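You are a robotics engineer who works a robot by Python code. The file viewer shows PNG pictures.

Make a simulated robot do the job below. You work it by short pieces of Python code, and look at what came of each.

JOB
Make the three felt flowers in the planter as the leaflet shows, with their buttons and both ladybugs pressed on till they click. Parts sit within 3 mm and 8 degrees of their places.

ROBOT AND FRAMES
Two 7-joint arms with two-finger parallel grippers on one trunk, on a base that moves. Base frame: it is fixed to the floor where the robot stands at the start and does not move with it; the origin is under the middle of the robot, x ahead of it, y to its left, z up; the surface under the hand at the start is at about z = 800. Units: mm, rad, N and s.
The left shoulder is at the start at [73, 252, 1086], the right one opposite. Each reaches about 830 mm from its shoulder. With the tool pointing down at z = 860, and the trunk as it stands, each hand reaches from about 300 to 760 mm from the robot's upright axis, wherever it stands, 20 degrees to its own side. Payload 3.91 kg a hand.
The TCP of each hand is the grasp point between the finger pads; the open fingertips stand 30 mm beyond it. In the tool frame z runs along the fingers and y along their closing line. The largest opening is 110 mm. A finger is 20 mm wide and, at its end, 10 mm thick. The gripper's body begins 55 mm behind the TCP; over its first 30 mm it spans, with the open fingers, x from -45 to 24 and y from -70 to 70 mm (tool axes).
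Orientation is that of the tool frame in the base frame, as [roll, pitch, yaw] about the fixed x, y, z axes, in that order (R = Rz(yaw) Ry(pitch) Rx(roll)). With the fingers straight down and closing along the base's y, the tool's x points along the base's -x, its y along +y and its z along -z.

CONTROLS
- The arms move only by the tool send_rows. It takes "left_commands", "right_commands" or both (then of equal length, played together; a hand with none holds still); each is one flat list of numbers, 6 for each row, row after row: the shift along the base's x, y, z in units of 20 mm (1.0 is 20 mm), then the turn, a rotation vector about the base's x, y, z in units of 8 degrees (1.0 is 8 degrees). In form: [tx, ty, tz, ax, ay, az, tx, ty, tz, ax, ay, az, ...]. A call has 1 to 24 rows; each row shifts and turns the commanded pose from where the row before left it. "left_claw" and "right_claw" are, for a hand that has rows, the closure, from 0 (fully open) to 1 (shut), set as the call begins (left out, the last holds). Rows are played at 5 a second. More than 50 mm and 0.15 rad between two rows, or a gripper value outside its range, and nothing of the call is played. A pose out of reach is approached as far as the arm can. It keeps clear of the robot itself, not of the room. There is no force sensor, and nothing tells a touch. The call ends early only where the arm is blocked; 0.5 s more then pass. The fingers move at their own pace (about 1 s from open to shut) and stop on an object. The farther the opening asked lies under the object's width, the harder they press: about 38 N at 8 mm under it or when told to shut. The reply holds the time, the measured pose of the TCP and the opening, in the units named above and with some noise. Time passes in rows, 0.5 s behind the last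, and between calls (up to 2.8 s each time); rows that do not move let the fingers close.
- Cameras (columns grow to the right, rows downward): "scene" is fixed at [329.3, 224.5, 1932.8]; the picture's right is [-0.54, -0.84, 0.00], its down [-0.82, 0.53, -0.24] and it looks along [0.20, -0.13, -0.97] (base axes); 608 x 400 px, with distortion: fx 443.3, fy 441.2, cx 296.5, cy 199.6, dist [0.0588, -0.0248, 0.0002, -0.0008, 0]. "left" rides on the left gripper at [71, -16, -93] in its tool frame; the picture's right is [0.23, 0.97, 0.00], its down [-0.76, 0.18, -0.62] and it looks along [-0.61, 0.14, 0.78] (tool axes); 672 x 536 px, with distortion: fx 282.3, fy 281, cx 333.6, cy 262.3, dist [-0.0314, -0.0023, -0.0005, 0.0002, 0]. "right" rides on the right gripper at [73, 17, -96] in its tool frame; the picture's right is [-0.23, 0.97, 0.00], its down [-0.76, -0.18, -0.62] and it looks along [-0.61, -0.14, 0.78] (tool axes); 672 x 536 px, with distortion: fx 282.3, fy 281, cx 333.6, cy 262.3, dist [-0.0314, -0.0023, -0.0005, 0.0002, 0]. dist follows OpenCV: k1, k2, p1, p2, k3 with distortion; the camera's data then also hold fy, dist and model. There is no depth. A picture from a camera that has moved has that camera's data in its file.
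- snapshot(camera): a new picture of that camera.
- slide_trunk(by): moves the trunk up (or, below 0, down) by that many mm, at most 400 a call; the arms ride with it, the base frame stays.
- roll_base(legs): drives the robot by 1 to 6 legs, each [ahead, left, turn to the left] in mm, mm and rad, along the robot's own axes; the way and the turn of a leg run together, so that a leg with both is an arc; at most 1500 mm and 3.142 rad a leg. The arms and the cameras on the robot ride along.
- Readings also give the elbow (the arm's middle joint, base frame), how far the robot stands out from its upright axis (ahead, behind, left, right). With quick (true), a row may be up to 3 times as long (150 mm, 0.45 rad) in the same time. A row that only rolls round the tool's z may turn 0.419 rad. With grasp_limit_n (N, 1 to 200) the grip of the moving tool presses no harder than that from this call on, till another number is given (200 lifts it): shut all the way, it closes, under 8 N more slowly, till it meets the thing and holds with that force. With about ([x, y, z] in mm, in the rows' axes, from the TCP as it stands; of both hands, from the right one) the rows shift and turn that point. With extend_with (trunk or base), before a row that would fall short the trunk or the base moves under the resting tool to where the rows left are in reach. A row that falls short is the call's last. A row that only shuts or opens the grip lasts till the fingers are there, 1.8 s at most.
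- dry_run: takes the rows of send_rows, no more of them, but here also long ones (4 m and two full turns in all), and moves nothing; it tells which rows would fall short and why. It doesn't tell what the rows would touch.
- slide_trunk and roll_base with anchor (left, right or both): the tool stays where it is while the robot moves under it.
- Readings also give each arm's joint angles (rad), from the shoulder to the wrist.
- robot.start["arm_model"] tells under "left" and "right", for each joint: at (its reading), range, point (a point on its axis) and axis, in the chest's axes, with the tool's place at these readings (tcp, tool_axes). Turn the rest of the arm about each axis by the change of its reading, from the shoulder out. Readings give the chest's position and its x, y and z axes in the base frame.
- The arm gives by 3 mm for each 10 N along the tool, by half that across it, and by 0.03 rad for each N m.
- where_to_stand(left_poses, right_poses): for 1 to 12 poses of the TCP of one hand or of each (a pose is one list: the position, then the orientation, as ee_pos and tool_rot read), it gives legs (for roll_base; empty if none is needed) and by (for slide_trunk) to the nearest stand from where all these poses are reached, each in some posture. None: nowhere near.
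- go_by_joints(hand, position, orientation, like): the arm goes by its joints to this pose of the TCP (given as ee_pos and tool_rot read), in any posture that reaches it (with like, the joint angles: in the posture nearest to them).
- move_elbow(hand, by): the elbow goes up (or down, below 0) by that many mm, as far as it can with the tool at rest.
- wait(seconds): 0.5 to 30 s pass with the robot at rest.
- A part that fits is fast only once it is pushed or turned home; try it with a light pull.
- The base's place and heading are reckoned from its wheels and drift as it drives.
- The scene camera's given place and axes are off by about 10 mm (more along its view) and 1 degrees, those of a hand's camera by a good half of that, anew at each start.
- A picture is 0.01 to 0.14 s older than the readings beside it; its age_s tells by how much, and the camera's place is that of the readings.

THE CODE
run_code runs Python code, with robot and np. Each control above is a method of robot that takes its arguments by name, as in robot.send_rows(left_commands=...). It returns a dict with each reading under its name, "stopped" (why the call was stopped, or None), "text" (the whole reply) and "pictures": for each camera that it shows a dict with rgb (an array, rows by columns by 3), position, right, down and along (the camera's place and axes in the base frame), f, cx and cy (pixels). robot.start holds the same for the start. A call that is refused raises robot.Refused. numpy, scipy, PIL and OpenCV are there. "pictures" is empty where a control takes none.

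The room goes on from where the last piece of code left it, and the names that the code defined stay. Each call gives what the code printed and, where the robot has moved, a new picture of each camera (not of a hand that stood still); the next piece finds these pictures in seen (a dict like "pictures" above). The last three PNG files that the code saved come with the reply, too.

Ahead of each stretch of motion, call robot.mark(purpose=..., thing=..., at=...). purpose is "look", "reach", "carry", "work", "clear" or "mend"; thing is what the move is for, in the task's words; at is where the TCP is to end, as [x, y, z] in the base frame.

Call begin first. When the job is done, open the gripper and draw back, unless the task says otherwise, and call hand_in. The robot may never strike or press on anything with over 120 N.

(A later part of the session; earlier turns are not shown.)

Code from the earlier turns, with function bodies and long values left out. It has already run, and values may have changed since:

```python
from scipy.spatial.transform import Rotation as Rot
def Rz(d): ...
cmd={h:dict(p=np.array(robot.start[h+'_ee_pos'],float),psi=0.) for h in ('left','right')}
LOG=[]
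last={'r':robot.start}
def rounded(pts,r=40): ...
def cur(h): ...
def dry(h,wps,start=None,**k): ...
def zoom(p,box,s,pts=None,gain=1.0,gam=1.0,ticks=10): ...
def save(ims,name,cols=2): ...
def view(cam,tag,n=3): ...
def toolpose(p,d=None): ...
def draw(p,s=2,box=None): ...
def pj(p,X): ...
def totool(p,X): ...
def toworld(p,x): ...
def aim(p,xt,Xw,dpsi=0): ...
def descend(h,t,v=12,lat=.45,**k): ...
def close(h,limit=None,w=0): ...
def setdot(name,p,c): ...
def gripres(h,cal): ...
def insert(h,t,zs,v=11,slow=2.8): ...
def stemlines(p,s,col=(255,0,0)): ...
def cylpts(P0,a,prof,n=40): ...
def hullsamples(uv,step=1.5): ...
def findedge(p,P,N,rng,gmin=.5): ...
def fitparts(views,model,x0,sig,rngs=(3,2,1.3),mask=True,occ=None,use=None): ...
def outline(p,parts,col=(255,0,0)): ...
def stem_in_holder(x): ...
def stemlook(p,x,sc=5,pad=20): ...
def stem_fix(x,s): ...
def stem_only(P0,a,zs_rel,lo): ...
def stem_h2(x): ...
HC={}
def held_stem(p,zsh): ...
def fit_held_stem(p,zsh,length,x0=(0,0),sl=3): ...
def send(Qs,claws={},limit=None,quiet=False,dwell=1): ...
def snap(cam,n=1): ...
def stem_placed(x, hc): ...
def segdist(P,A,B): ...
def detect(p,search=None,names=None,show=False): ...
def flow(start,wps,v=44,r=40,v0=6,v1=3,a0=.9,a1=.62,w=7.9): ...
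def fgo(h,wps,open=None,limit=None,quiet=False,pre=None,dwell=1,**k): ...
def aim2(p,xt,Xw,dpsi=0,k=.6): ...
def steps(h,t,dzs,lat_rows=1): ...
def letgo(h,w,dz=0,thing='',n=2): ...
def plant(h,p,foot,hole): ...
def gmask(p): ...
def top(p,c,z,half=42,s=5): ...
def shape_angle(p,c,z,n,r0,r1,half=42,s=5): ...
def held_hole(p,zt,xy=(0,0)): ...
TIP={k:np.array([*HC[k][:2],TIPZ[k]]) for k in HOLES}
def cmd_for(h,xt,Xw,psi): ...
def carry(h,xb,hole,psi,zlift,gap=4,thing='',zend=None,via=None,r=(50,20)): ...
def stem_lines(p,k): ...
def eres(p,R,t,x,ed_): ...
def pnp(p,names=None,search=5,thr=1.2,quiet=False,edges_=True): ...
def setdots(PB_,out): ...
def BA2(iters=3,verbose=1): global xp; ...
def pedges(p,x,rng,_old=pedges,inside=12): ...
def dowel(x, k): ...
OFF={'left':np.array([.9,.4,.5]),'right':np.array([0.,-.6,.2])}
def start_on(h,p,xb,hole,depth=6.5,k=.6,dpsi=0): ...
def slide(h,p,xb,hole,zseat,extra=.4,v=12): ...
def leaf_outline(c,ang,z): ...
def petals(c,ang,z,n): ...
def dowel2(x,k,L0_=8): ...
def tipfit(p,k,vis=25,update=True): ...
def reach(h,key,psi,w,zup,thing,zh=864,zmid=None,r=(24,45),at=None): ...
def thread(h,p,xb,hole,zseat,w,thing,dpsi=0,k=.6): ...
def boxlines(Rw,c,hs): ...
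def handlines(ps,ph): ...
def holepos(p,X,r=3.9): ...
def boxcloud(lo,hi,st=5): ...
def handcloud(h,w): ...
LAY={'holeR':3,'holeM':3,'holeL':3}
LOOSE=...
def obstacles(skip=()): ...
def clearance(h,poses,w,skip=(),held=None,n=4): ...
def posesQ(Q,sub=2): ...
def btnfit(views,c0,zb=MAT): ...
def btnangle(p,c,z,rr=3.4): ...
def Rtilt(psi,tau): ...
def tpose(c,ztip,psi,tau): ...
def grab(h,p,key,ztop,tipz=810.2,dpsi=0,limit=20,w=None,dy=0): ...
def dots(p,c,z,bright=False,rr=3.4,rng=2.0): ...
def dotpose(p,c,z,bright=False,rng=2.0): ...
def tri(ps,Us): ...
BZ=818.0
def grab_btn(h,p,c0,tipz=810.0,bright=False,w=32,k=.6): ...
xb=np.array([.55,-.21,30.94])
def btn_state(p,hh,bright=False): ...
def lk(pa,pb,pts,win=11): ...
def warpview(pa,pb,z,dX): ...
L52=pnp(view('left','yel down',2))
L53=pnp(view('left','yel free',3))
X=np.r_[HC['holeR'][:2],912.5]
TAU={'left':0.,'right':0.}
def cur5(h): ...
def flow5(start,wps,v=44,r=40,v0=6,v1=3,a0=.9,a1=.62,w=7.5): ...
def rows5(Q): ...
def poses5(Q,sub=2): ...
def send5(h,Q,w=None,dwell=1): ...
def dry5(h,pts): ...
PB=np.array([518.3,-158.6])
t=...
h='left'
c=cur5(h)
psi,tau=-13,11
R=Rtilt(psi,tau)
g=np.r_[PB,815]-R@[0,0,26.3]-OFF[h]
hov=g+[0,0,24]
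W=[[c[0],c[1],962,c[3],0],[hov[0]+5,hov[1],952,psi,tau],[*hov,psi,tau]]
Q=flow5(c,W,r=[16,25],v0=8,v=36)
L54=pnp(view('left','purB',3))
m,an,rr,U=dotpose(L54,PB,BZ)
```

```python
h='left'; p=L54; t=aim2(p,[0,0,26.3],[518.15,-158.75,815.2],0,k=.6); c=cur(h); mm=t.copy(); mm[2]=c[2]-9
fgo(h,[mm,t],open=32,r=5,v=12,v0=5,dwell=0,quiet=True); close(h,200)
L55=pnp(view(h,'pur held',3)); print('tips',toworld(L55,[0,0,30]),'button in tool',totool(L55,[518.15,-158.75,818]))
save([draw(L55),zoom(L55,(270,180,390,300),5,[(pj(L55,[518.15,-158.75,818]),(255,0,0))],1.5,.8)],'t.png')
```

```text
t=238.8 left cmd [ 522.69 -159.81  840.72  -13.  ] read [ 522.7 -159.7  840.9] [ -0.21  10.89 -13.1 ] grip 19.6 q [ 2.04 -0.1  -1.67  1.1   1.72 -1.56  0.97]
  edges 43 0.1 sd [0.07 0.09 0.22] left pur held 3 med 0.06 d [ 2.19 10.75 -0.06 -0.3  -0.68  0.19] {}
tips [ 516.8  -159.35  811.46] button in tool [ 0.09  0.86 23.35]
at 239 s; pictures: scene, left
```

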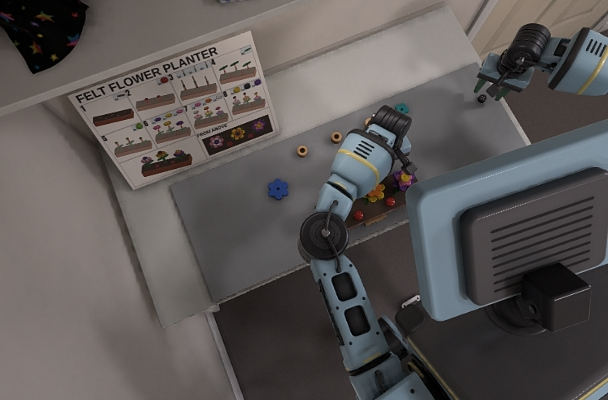

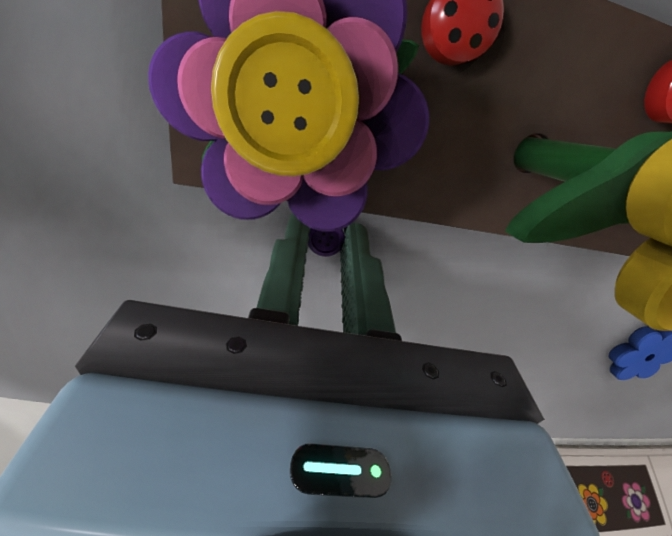

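```python
h='left'
m,an,rr,U=dotpose(L55,[518.05,-159.5],BZ,rng=1.0); print('held',m,an,rr); hh=totool(L55,m); xb=totool(L55,m-[0,0,10]); print(hh,xb)
assert abs(hh[0])<1.2 and abs(hh[1])<1
LOOSE.pop('purB',None)
c=cur5(h); p2=-13+35.4-17.1; R2=Rtilt(p2,11); t=TIP['holeL']+[0,0,4]-R2@xb-OFF[h]
W=[[c[0]+4,c[1],995,c[3],11],[*t[:2],995,p2,11],[*t,p2,11]]
Q=flow5(c,W,r=[30,25],v0=7,v=40); cl=clearance(h,poses5(Q[:-4]),20,held=10.3,n=4); print(len(Q),cl); assert cl[0][1]>12
robot.mark(purpose='carry',thing='purple button',at=[float(t[0]),float(t[1]),float(t[2]-11)])
send5(h,Q)
L56=pnp(view('left','pur over',3))
U=btn_state(L56,hh); F=toworld(L56,xb); print('underside',F,'tip',TIP['holeL'],'axis',toworld(L56,hh)-F)
save([zoom(L56,(270,170,390,290),6,[(U,(255,255,0)),(pj(L56,TIP['holeL']),(255,0,0)),(pj(L56,F),(0,255,0)),(pj(L56,petals(TIP['holeL'],-27.6,915.3,5)),(255,0,0),1)],1.0,1)],'u.png')
```

```text
held [ 517.91 -159.77  818.  ] 17.88815451449754 3.3917585743323833
[ 0.09 -0.19 23.35] [-1.81 -0.14 33.17]
14 [(('finger', 'planter'), 14.3), (('held', 'planter'), 15.0), (('body', 'holeM big'), 18.2), (('finger', 'holeR big'), 21.1)]
t=241.9 left cmd [488.65   7.36 960.01   5.3   11.  ] read [489.6   8.5 961.2] rot err [ 0.04 -0.05 -0.12] grip 19.6 q [ 2.21  0.47 -1.53  1.72  1.87 -1.68  1.37]
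  edges 39 0.13 sd [0.36 0.23 0.3 ] left pur over 11 med 0.19 d [-0.98 11.   -0.12 -0.08  0.92  0.96] {}
  dots px [325.37 238.96] tool [ 0.05 -0.17 23.34] ang 35.6 tcp-cmd [-0.08  0.92  0.96]
underside [484.03   7.74 928.07] tip [485.03   7.2  923.6 ] axis [ 0.02 -0.05 10.  ]
at 242 s; pictures: scene, left, u.png
```

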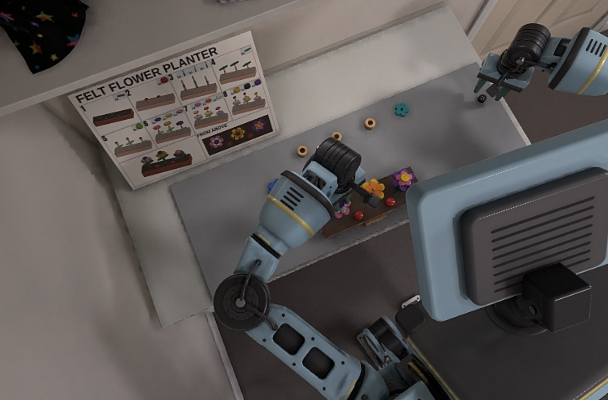

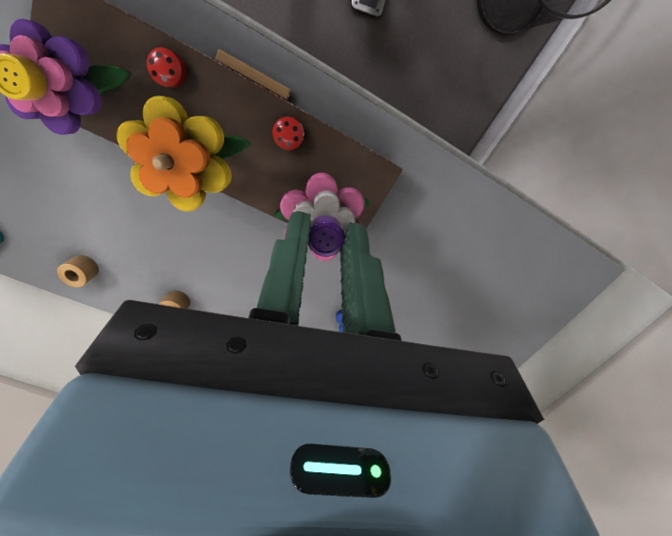

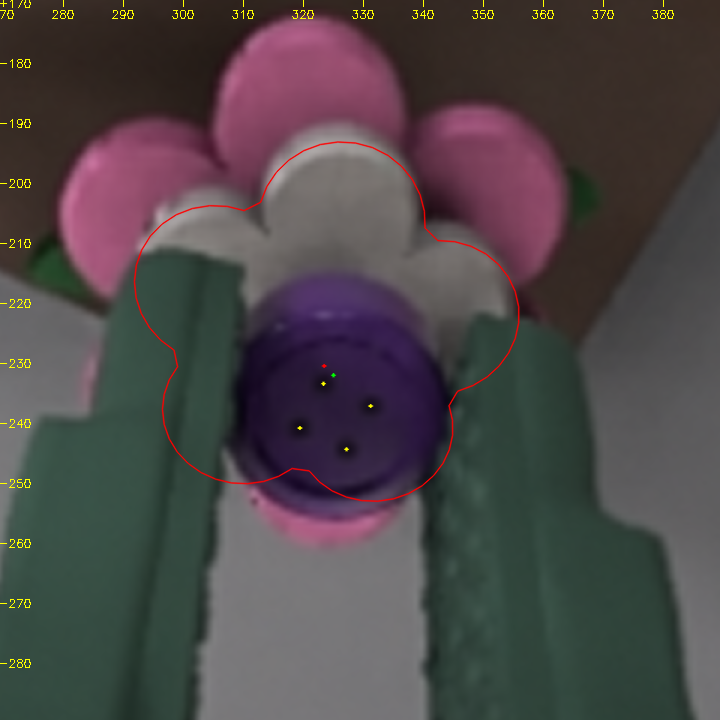

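```python
h='left'; xb=np.array([-1.83,-.13,33.17]); hh=np.array([.07,-.18,23.35])
t=aim(L56,xb,TIP['holeL']); t[0]+=.2; t[1]+=.1; z0=t[2]; c=cur(h)
send({h:steps(h,t,[z0+2.2,z0+.5,z0-1.8,z0-4.2,z0-6.5])})
L57=pnp(view(h,'on',3)); F=toworld(L57,xb); print('underside',F,'depth',TIP['holeL'][2]-F[2]); U=btn_state(L57,hh)
save([zoom(p,(270,160,390,280),6,[(pj(p,petals(TIP['holeL'],-27.6,915.3,5)),(255,0,0),1)],1.2,.9) for p in (L56,L57)],'v.png')
```

```text
t=243.2 left cmd [489.83   6.9  949.04   5.3 ] read [490.9   6.4 950.4] [ 0.03 10.94  5.19] grip 19.6 q [ 2.19  0.46 -1.54  1.72  1.85 -1.67  1.37]
  edges 44 0.11 sd [0.29 0.21 0.27] left on 11 med 0.18 d [-0.96 10.98 -0.13  0.58 -0.25  1.73] {}
underside [485.89   6.14 917.87] depth 5.732731030743025
  dots px [325.35 238.96] tool [ 0.05 -0.18 23.35] ang 35.5 tcp-cmd [ 0.58 -0.25  1.73]
at 243 s; pictures: scene, left, v.png
```

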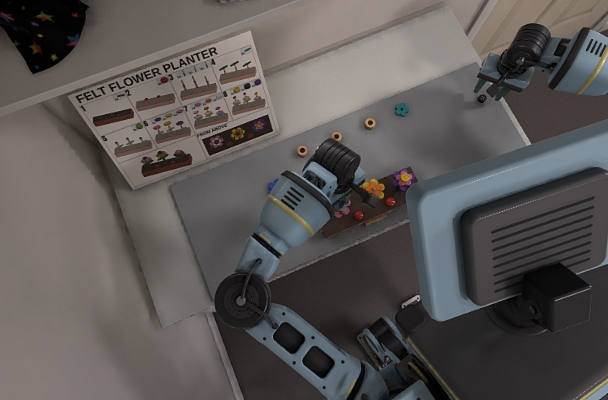

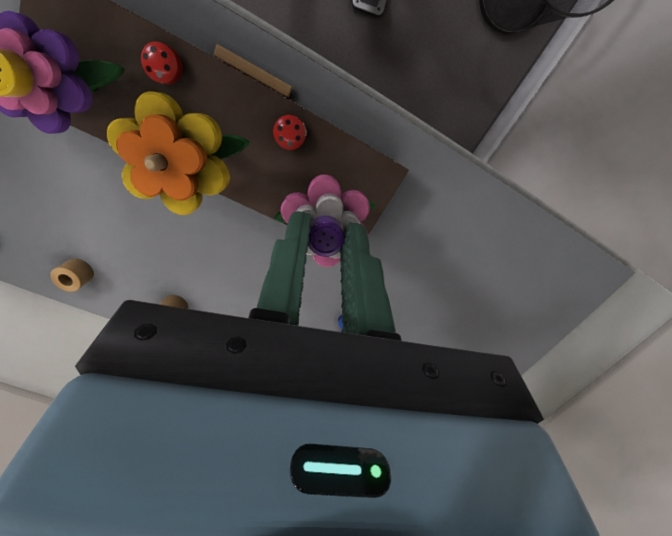

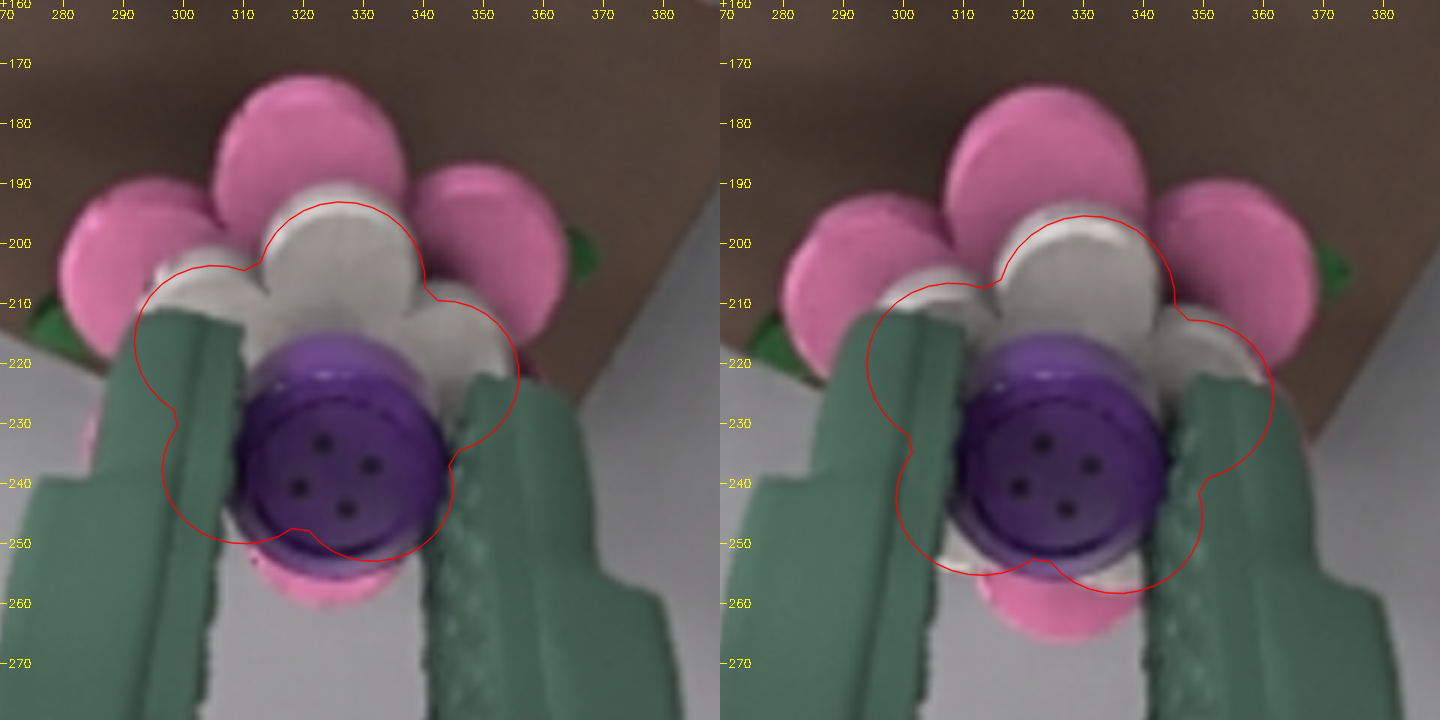

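```python
h='left'; c=cur(h); Q=[c]
for i,z in enumerate([947.3,944.8,942.3,940,938.5,938.5]):
    f=min(1,max(0,(948.2-z)/9.75)); Q.append([c[0]-.6-.85*f,c[1]+.7-.08*f,z,c[3]])
robot.mark(purpose='work',thing='purple button',at=[489.6,7.5,949.6])
send({h:np.array(Q)})
L58=pnp(view(h,'pur press',3)); print('underside',toworld(L58,xb)); U=btn_state(L58,hh)
ptsL=[(329,195),(318,200),(340,201),(305,206),(352,212),(324,175),(296,193),(283,202),(354,190),(367,200),(327,265),(323,233),(331,237)]
for q,d in zip(ptsL,lk(L57,L58,ptsL)): print(q,d)
save([zoom(p,(270,160,390,280),6,None,1.2,.9) for p in (L57,L58)],'w.png')
```

```text
t=244.5 left cmd [488.39   7.52 938.5    5.3 ] read [488.3   5.9 948.7] [-0.26 10.83  5.25] grip 19.6 q [ 2.19  0.46 -1.54  1.72  1.84 -1.67  1.37]
  edges 41 0.15 sd [0.26 0.22 0.28] left pur press 11 med 0.22 d [-1.23 10.81 -0.07  0.58 -0.61 10.81] {}
underside [484.55   6.25 916.39]
  dots px [325.36 238.95] tool [ 0.06 -0.18 23.35] ang 35.8 tcp-cmd [ 0.58 -0.61 10.81]
(329, 195) [-0.22  0.93]
(318, 200) [-0.41  1.  ]
(340, 201) [-0.88  1.12]
(305, 206) [-0.4   0.79]
(352, 212) [0.12 1.37]
(324, 175) [0.37 1.32]
(296, 193) [-0.04  1.01]
(283, 202) [-0.27  0.57]
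(354, 190) [-0.37  1.17]
(367, 200) [-0.15  1.34]
(327, 265) [0.04 0.49]
(323, 233) [ 0.09 -0.07]
(331, 237) [-0.01 -0.02]
at 245 s; pictures: scene, w.png
```

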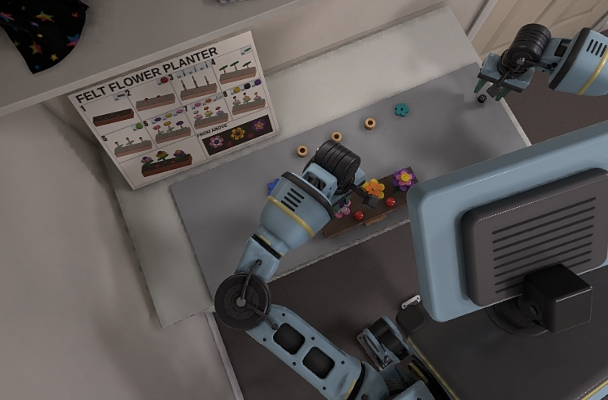

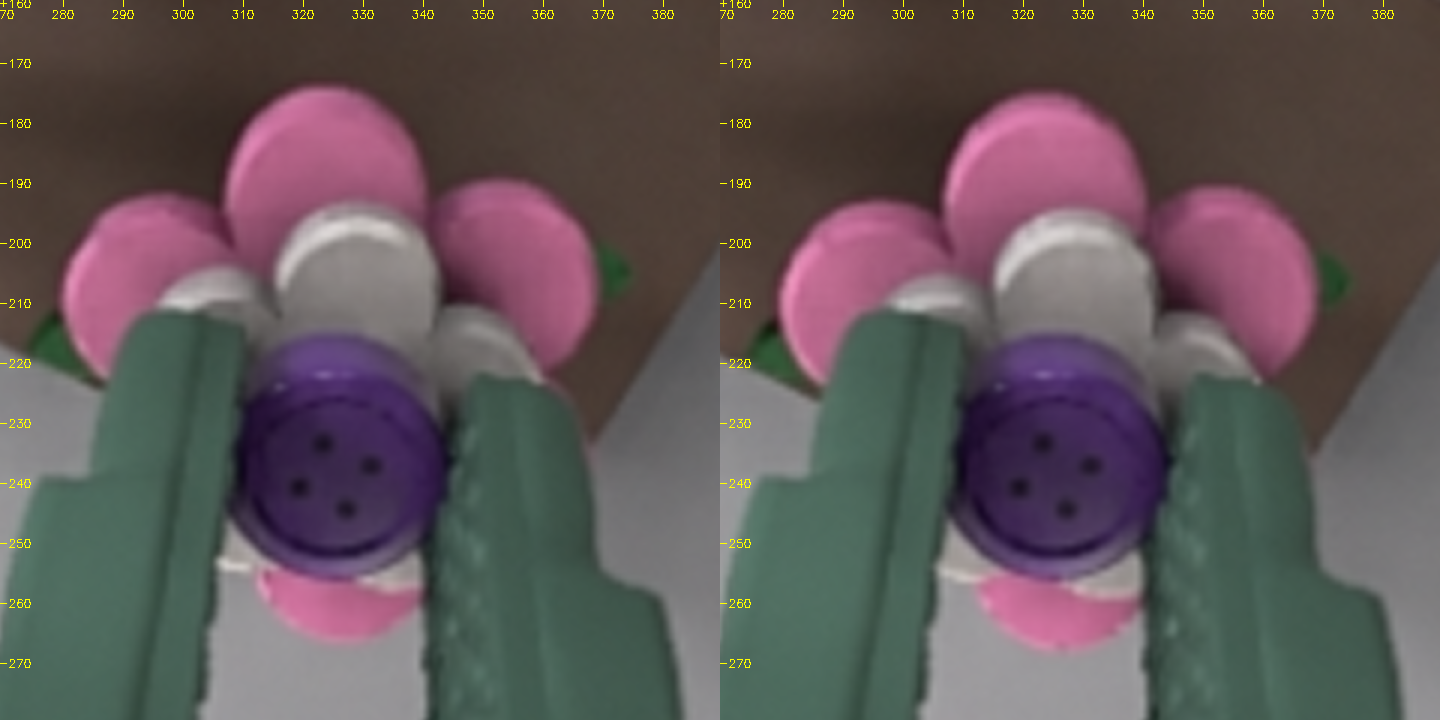

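```python
h='left'; c=cur(h); Q=[c]
for z in [943.5,948,951,952.8]:
    f=min(1,(z-938.5)/9.75); Q.append([c[0]+.95*f,c[1]+.35*f,z,c[3]])
robot.mark(purpose='work',thing='purple button',at=[489.6,7.5,953.])
send({h:np.array(Q)})
L59=pnp(view(h,'pur pull',3)); print('underside',toworld(L59,xb)); U=btn_state(L59,hh)
for q,d in zip(ptsL,lk(L58,L59,ptsL)): print(q,d)
save([zoom(p,(270,160,390,280),6,None,1.2,.9) for p in (L58,L59)],'x.png')
```

```text
t=245.7 left cmd [489.34   7.87 952.8    5.3 ] read [489.3   6.4 954.4] [ 0.09 11.    5.25] grip 19.6 q [ 2.22  0.46 -1.55  1.72  1.87 -1.66  1.37]
  edges 39 0.16 sd [0.22 0.23 0.28] left pur pull 12 med 0.19 d [-0.89 10.96 -0.08  0.38 -0.66  1.83] {'dotR0': [0.6, 0.6]}
underside [485.21   6.74 921.72]
  dots px [325.38 238.94] tool [ 0.06 -0.16 23.35] ang 35.7 tcp-cmd [ 0.38 -0.66  1.83]
(329, 195) [-0.84  0.4 ]
(318, 200) [0.28 0.1 ]
(340, 201) [-0.11 -0.23]
(305, 206) [ 0.05 -0.28]
(352, 212) [0.39 0.24]
(324, 175) [-0.53 -0.08]
(296, 193) [ 0.33 -0.14]
(283, 202) [ 0.01 -0.23]
(354, 190) [-0.01 -0.19]
(367, 200) [-0.09 -0.41]
(327, 265) [-0.43  0.21]
(323, 233) [-0.25 -0.06]
(331, 237) [0.03 0.03]
at 246 s; pictures: scene, left, x.png
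```

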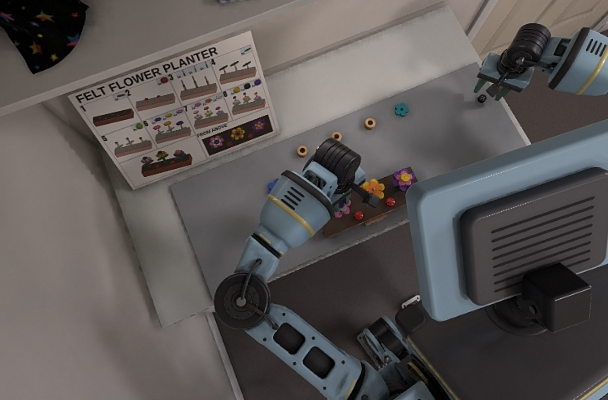

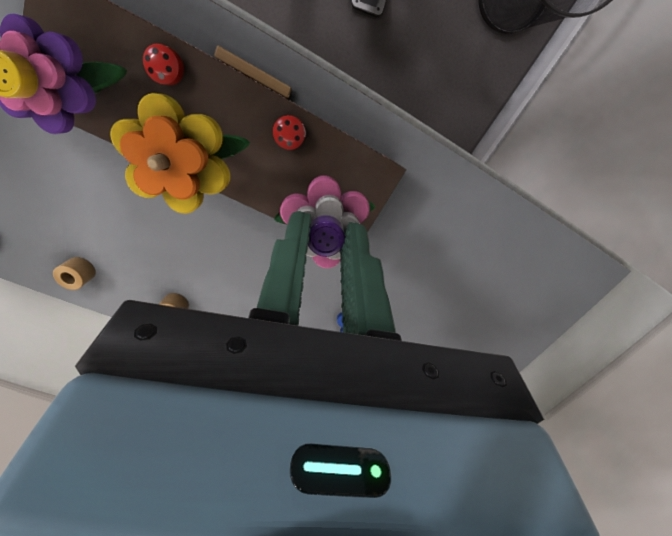

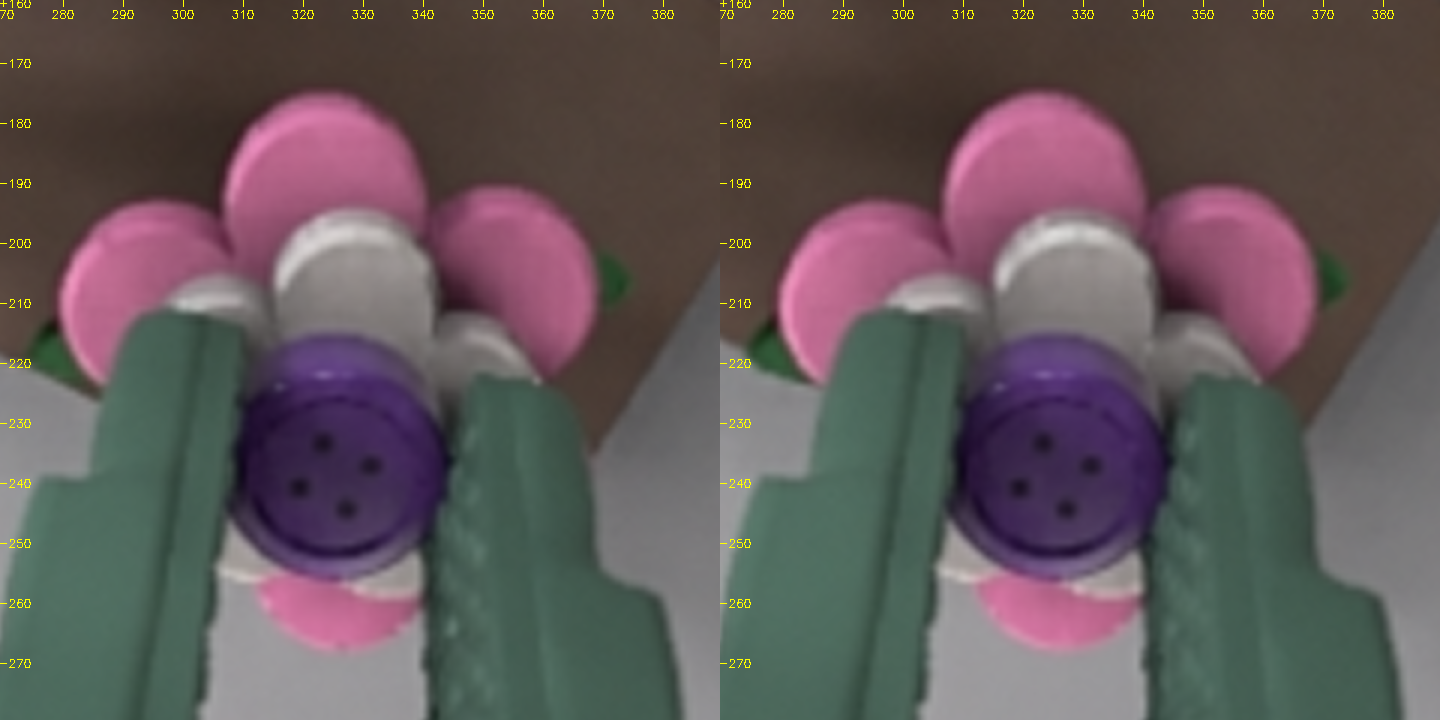

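```python
h='left'; c=cur(h); t=c.copy(); t[1]+=.2
robot.mark(purpose='work',thing='purple button',at=[489.6,7.5,949.5])
send({h:steps(h,t,[950.8,949,947.7])})
L60=pnp(view('left','pur down',2)); F=toworld(L60,xb); print('underside',F)
assert F[2]<917.6
letgo(h,50,0,'purple button')
L61=pnp(view('left','pur free',3))
X=np.r_[HC['holeL'][:2],926.5]
for z in (926,926.5,927): print(z,dotpose(L61,X,z)[:3])
save([zoom(p,(270,160,390,280),6,None,1.2,.9) for p in (L60,L61)],'y.png')
```

```text
t=246.6 left cmd [489.34   8.07 947.7    5.3 ] read [490.5   7.8 950.3] [ 0.03 11.    5.25] grip 19.6 q [ 2.21  0.47 -1.56  1.72  1.86 -1.66  1.36]
  edges 46 0.2 sd [0.22 0.22 0.28] left pur down 12 med 0.19 d [-1.   10.98 -0.08  0.81 -0.46  2.2 ] {'dotR0': [0.6, 0.6]}
underside [485.63   7.08 916.99]
  edges 46 0.12 sd [0.21 0.21 0.27] left pur free 12 med 0.18 d [-0.99 10.98 -0.05 -0.1   0.21  0.08] {'dotR0': [0.6, 0.6]}
926 (array([485.6 ,   7.29, 926.  ]), np.float64(35.45883834070415), np.float64(3.403094756516368))
926.5 (array([485.39,   7.21, 926.5 ]), np.float64(35.455402060615874), np.float64(3.3910602686210014))
927 (array([485.19,   7.14, 927.  ]), np.float64(35.45355525079596), np.float64(3.37852301132605))
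at 248 s; pictures: scene, left, y.png
```

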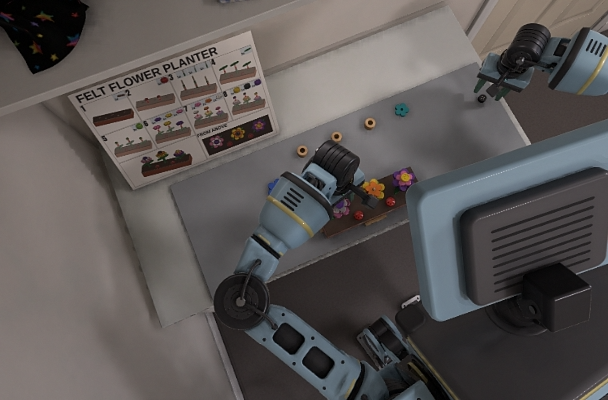

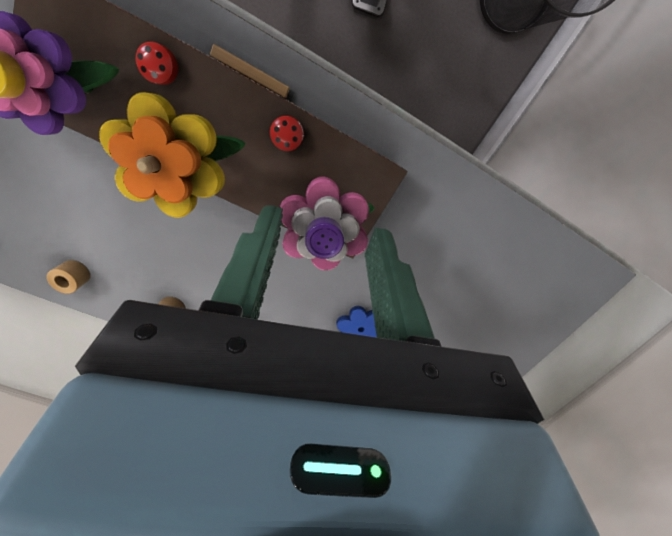

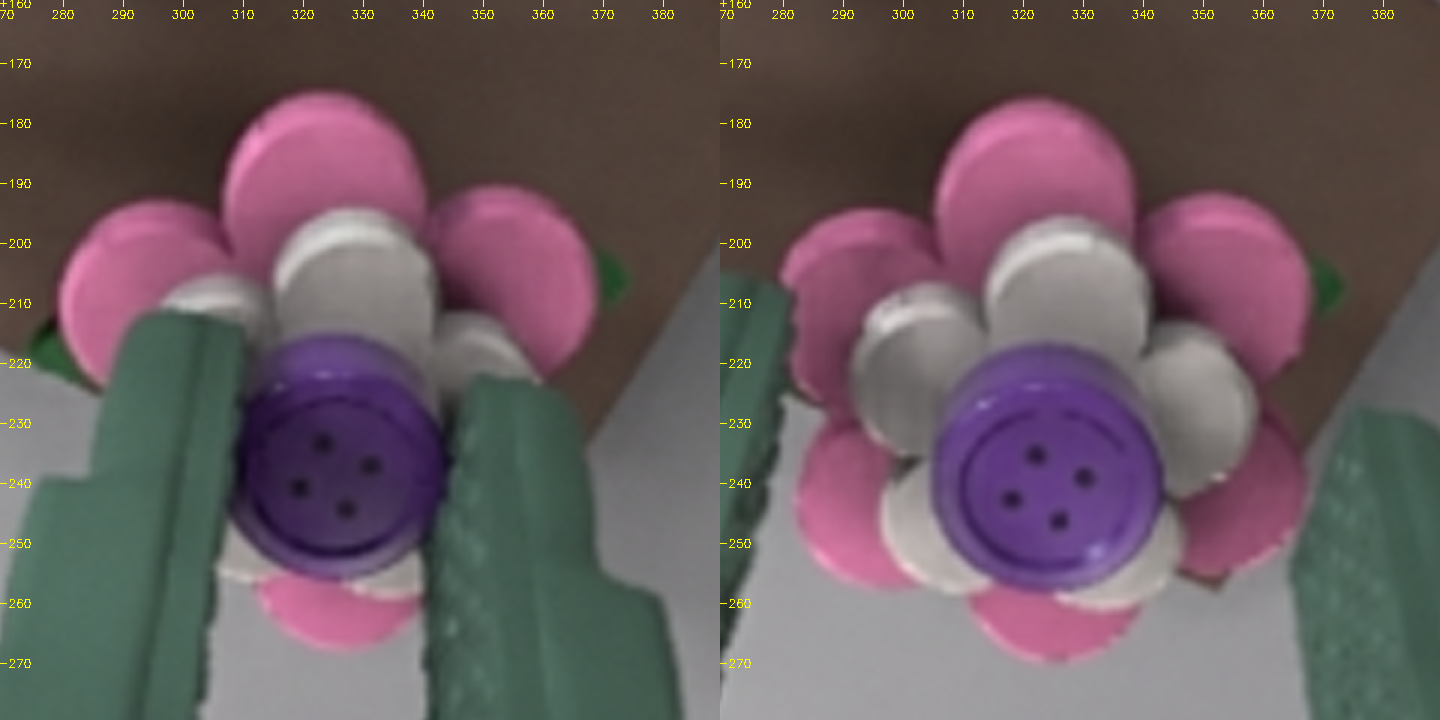

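```python
LAY['holeL']=6
h='left'; c=cur5(h)
W=[[c[0]+3,c[1],1003,c[3],11],[505,190,1010,0,0]]
Q=flow5(c,W,r=[26],v0=8); cl=clearance(h,poses5(Q[1:]),50,n=4); print(len(Q),cl); d=dry5(h,W); print(d); assert 'every row' in d
robot.mark(purpose='clear',thing='purple button',at=[505.,190.,1010.])
send5(h,Q); print(last['r']['left_elbow'])
L62=pnp(view('left','park',3))
# heights of the two buttons from several views
for k,ps,z in (('holeR',[L53,L54,L55,L56],912.8),('holeL',[L61,L62],926.5)):
    try:
        Us=[dots(p,HC[k][:2],z) for p in ps[:3]]; print(k,tri(ps[:3],Us))
    except Exception as e: print(k,e)
save([zoom(L62,(0,60,260,260),5,None,1.3,.85)],'z.png')
```

```text
11 [(('finger', 'holeL small'), 13.2), (('finger', 'holeL button'), 14.7), (('finger', 'holeL big'), 19.8), (('finger', 'holeL dowel'), 21.6)]
every row is in reach
t=249.9 left cmd [ 505.  190. 1010.    0.    0.] read [ 505.2  190.7 1010.7] rot err [ 0.26 -0.   -0.44] grip 49.6 q [ 2.31  0.93 -1.47  1.88  1.77 -1.78  0.97]
[314.8, 423.5, 1132.0]
  edges 20 0.1 sd [0.59 0.76 0.71] left park 5 med 0.14 d [ 0.25  0.07  0.    0.18 -0.87  0.93] {}
holeR (array([ 455.88, -166.21,  912.55]), array([ 0.  , -0.02,  0.29, -0.55, -0.19,  0.36]))
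holeL (array([485.27,   7.2 , 926.58]), array([ 0.04, -0.11, -0.03,  0.13]))
at 250 s; pictures: scene, left, z.png
```

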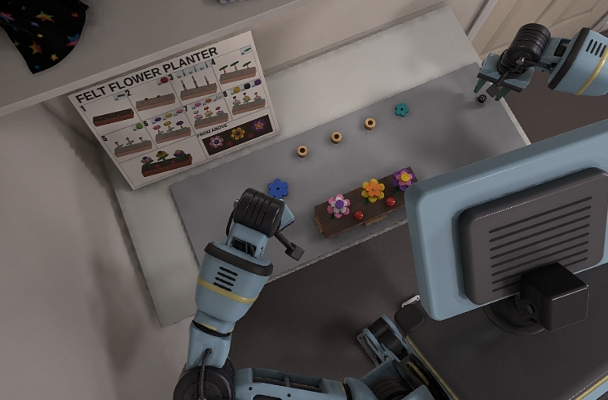

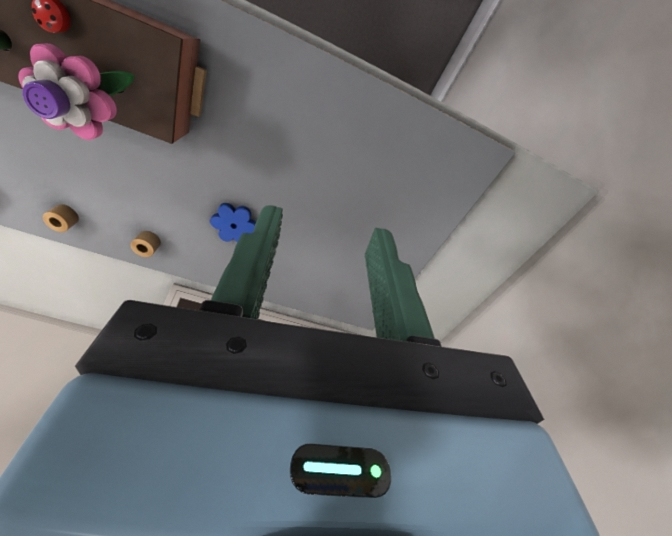

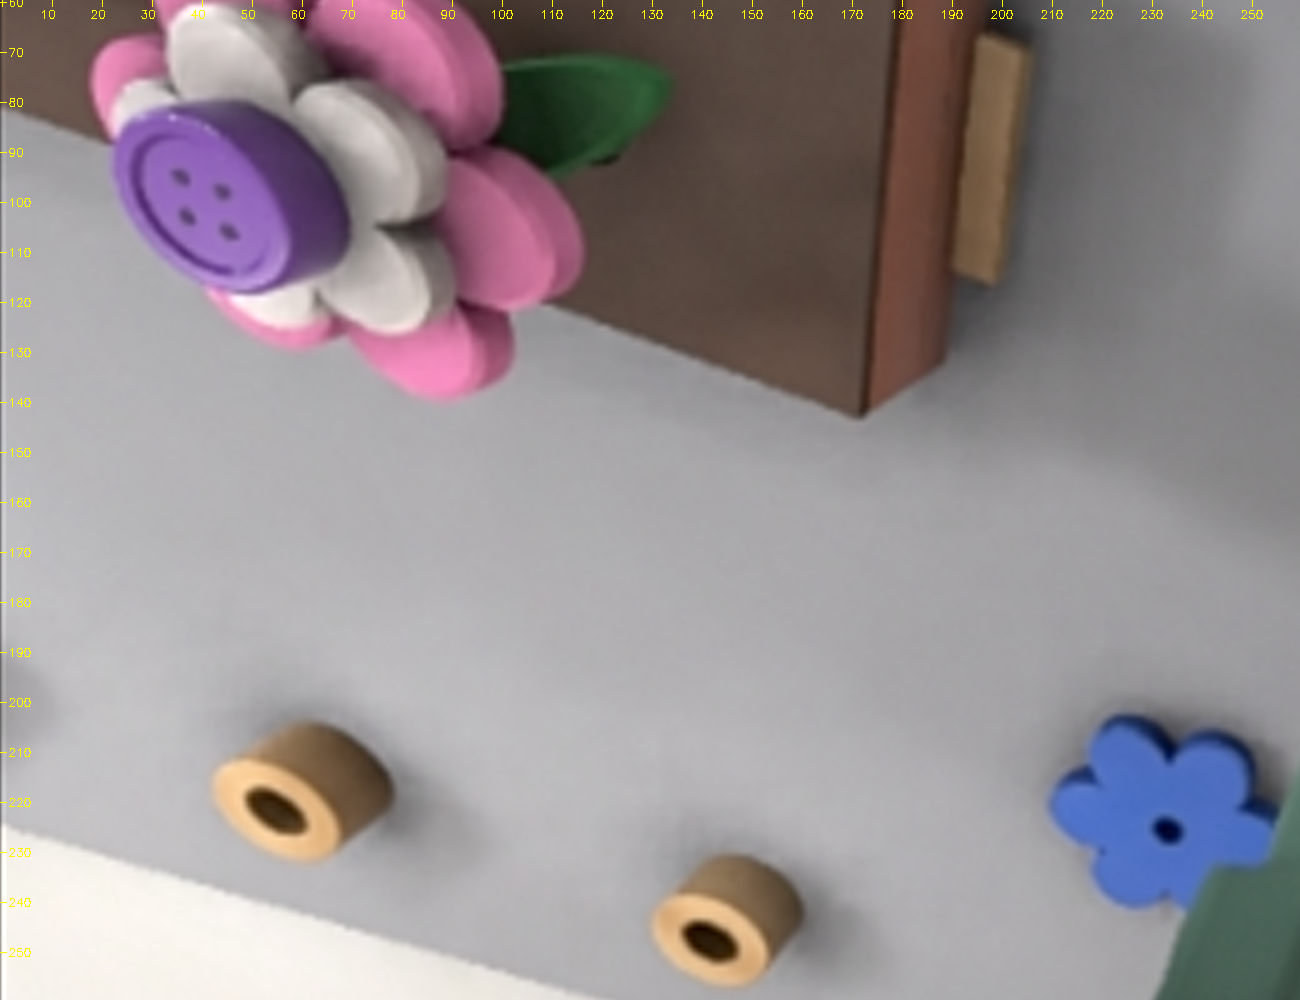

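```python
R47=pnp(view('right','blk',3)); KB=np.array([537.1,-513.3,818.]); print(dotpose(R47,KB,BZ,True)[:3], last['r']['right_ee_pos'])
robot.mark(purpose='reach',thing='black button',at=[537.1,-513.3,840.3])
R48,hh,an,U=grab_btn('right',R47,KB,tipz=810.4,bright=True,k=.5)
save([zoom(R48,(270,165,390,285),6,[(U,(255,0,0))],1.6,.7)],'a1.png')
```

```text
edges 0  sd [1. 1. 1.] right blk 0 med None d [-0.08  0.12  0.13  0.2  -1.9   2.1 ] {}
(array([ 537.26, -513.46,  818.  ]), np.float64(-13.830405460575657), np.float64(3.4040411351435105)) [537.0, -514.7, 870.1]
t=251.6 right cmd [ 537.22 -512.16  839.25  -57.  ] read [ 536.5 -514.7  841. ] [ -0.26   0.   -56.87] grip 20.0 q [ 2.22  1.15 -1.88  1.64 -1.54  1.37 -1.67]
  edges 0  sd [1. 1. 1.] right btn held 0 med None d [-0.14  0.22  0.13 -0.72 -2.54  1.75] {}
held (tool) [-0.11 -0.19 23.  ] angle -13.528905495662691 rr 3.4898386756447994 tips z 811.0 world [ 536.31 -514.96  818.  ] before [ 537.26 -513.46  818.  ]
at 252 s; pictures: scene, right, a1.png
```

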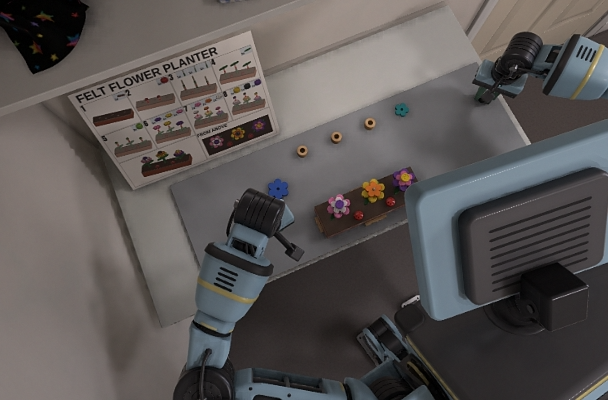

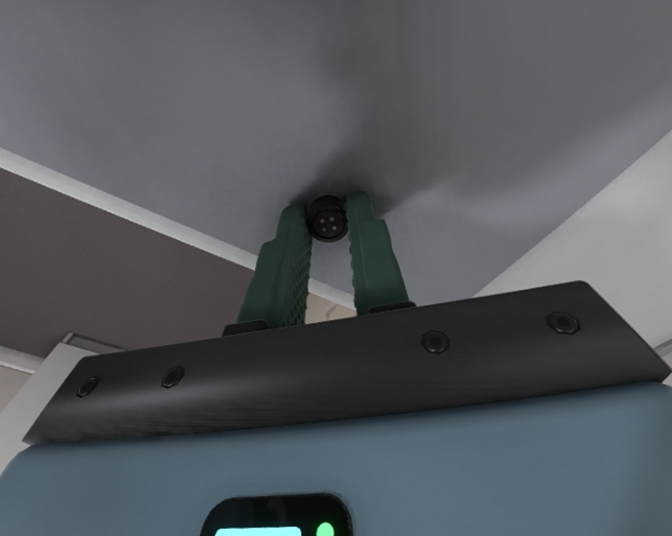

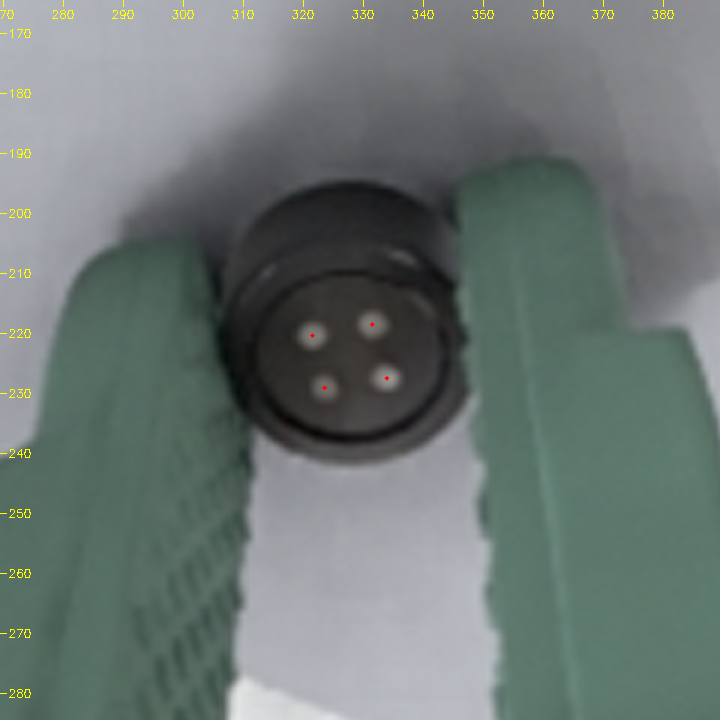

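```python
LOOSE.pop('blkB',None)
hh=np.array([.05,-.16,22.75]); xb=hh+[0,0,10]; psi=-8.0; h='right'; c=cur(h); t=cmd_for(h,xb,TIP['holeM']+[0,0,3.5],psi)
a=c.copy(); a[2]=985; b=t.copy(); b[2]=max(985,t[2]+24)
Q=flow(c,[a,b,t],r=[70,20],v0=7)
cl=clearance(h,posesQ(Q[2:-4]),20,held=10.3,n=4); print(cl,t); d=dry(h,[a,b,t]); print(d); assert cl[0][1]>10 and 'every row' in d
carry('right',xb,'holeM',psi,985,gap=3.5,thing='black button',zend=930.6+32.7,r=(70,20))
R49=pnp(view('right','blk over',3))
U=btn_state(R49,hh,True); F=toworld(R49,xb); print('underside',F,'tip',TIP['holeM'])
save([zoom(R49,(270,150,390,270),6,[(U,(255,255,0)),(pj(R49,TIP['holeM']),(255,0,0)),(pj(R49,F),(0,255,0)),(pj(R49,petals(TIP['holeM'],-27.6,929.3,5)),(255,0,0),1)],1.2,.9)],'b1.png')
```

```text
[(('finger', 'holeM dowel'), 30.9), (('held', 'holeM dowel'), 35.9), (('held', 'holeM small'), 36.4), (('finger', 'holeM small'), 37.0)] [470.57 -79.33 973.65  -8.  ]
every row is in reach
t=255.5 right cmd [470.57 -79.33 973.65  -8.  ] read [469.6 -80.6 974.7] [ 0.03  0.4  -7.83] grip 20.0 q [ 2.39  0.24 -1.66  1.74 -1.3   1.51 -1.53]
  edges 40 0.11 sd [0.23 0.22 0.18] right blk over 13 med 0.07 d [ 0.08  0.34  0.14 -0.56 -0.75  0.93] {}
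  dots px [327.71 224.05] tool [-0.04 -0.16 22.75] ang 34.7 tcp-cmd [-0.56 -0.75  0.93]
underside [469.75 -80.19 941.83] tip [470.5  -80.08 937.6 ]
at 256 s; pictures: scene, right, b1.png
```

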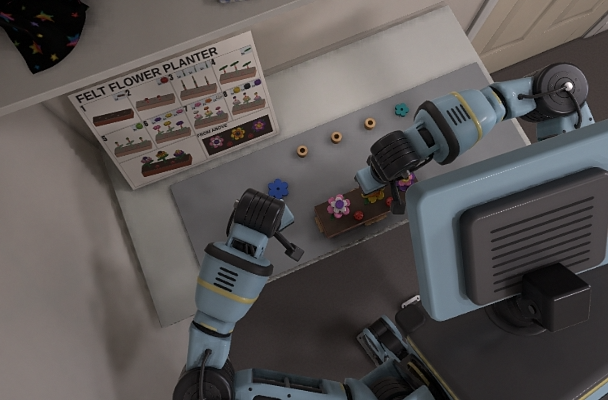

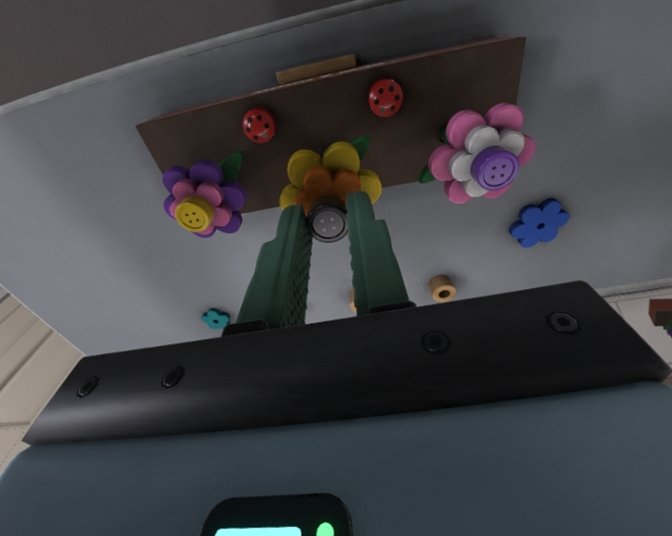

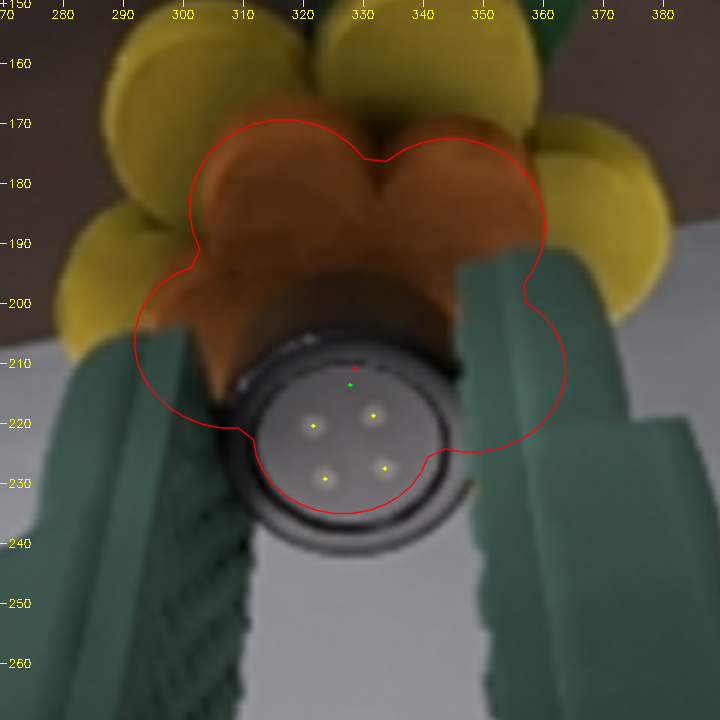

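```python
hh=np.array([0,-.16,22.75]); xb=hh+[0,0,10]
R50=start_on('right',R49,xb,'holeM',depth=6.0,k=.65)
U=btn_state(R50,hh,True)
save([zoom(p,(270,140,390,260),6,[(pj(p,petals(TIP['holeM'],-27.6,929.3,5)),(255,0,0),1)],1.4,.85) for p in (R49,R50)],'c1.png')
```

```text
t=256.8 right cmd [471.08 -79.27 963.42  -8.  ] read [470.8 -80.6 964.5] [ 0.03  0.29 -7.83] grip 20.0 q [ 2.37  0.24 -1.67  1.74 -1.32  1.5  -1.53]
  edges 38 0.1 sd [0.18 0.19 0.18] right on 13 med 0.07 d [ 0.07  0.26  0.12 -0.34 -1.16  1.73] {}
underside [470.56 -80.55 932.4 ] tip [470.5  -80.08 937.6 ] depth 5.2
  dots px [327.68 224.13] tool [-0.08 -0.18 22.75] ang 34.5 tcp-cmd [-0.34 -1.16  1.73]
at 257 s; pictures: scene, right, c1.png
```

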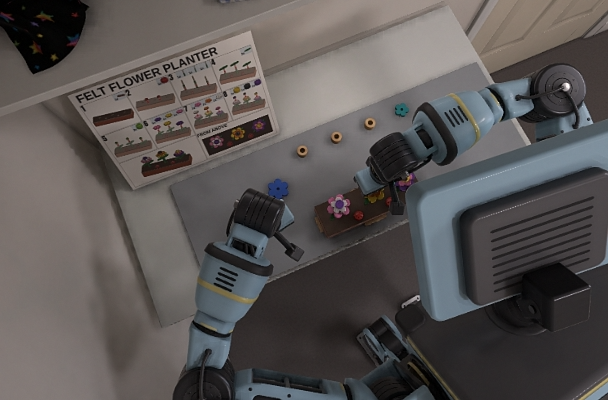

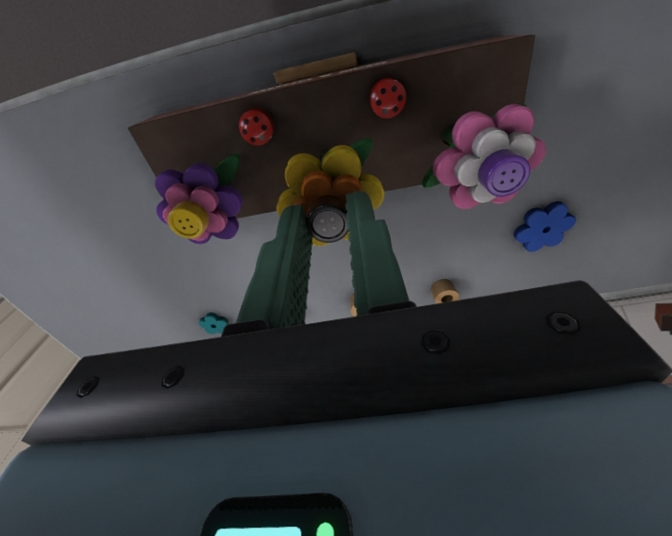

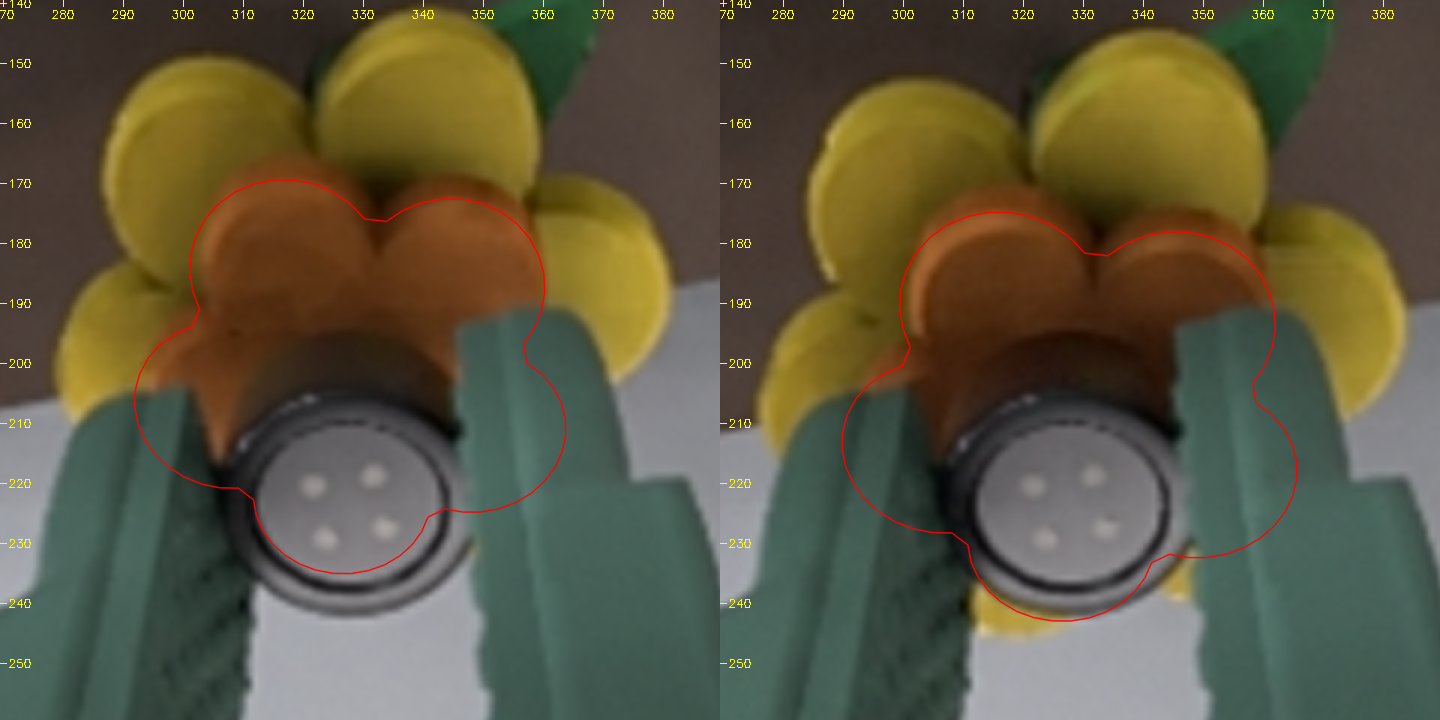

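```python
h='right'; c=cur(h); t=c.copy(); t[0]-=.15; t[1]+=.45
robot.mark(purpose='work',thing='black button',at=[470.3,-79.9,963.3])
send({h:steps(h,t,[961,958.5,956,953.7,952.2,952.2])})
R51=pnp(view(h,'blk press',3)); print('underside',toworld(R51,xb)); U=btn_state(R51,hh,True)
ptsM=[(303,153),(287,170),(341,145),(359,160),(318,171),(332,180),(346,175),(372,177),(382,195),(280,200),(320,245)]
print(lk(R50,R51,ptsM))
save([zoom(p,(270,140,390,260),6,None,1.4,.85) for p in (R50,R51)],'d1.png')
```

```text
t=258.1 right cmd [470.93 -78.82 952.2   -8.  ] read [470.2 -78.9 964.2] [ 0.21 -0.17 -7.94] grip 20.0 q [ 2.37  0.24 -1.67  1.75 -1.33  1.49 -1.52]
  edges 37 0.09 sd [0.24 0.25 0.18] right blk press 13 med 0.09 d [ 0.06 -0.12  0.11 -0.44  0.26 10.74] {}
underside [470.54 -78.68 930.19]
  dots px [327.74 224.17] tool [-0.11 -0.16 22.75] ang 34.6 tcp-cmd [-0.44  0.26 10.74]
[[-1.56  1.65]
 [-1.77  2.17]
 [-1.54  1.53]
 [-1.02  0.27]
 [-1.61  1.97]
 [-0.28  1.89]
 [-0.11  1.61]
 [-0.43  1.51]
 [-0.54  1.16]
 [-1.42  1.58]
 [ 0.49  1.02]]
at 258 s; pictures: scene, d1.png
```

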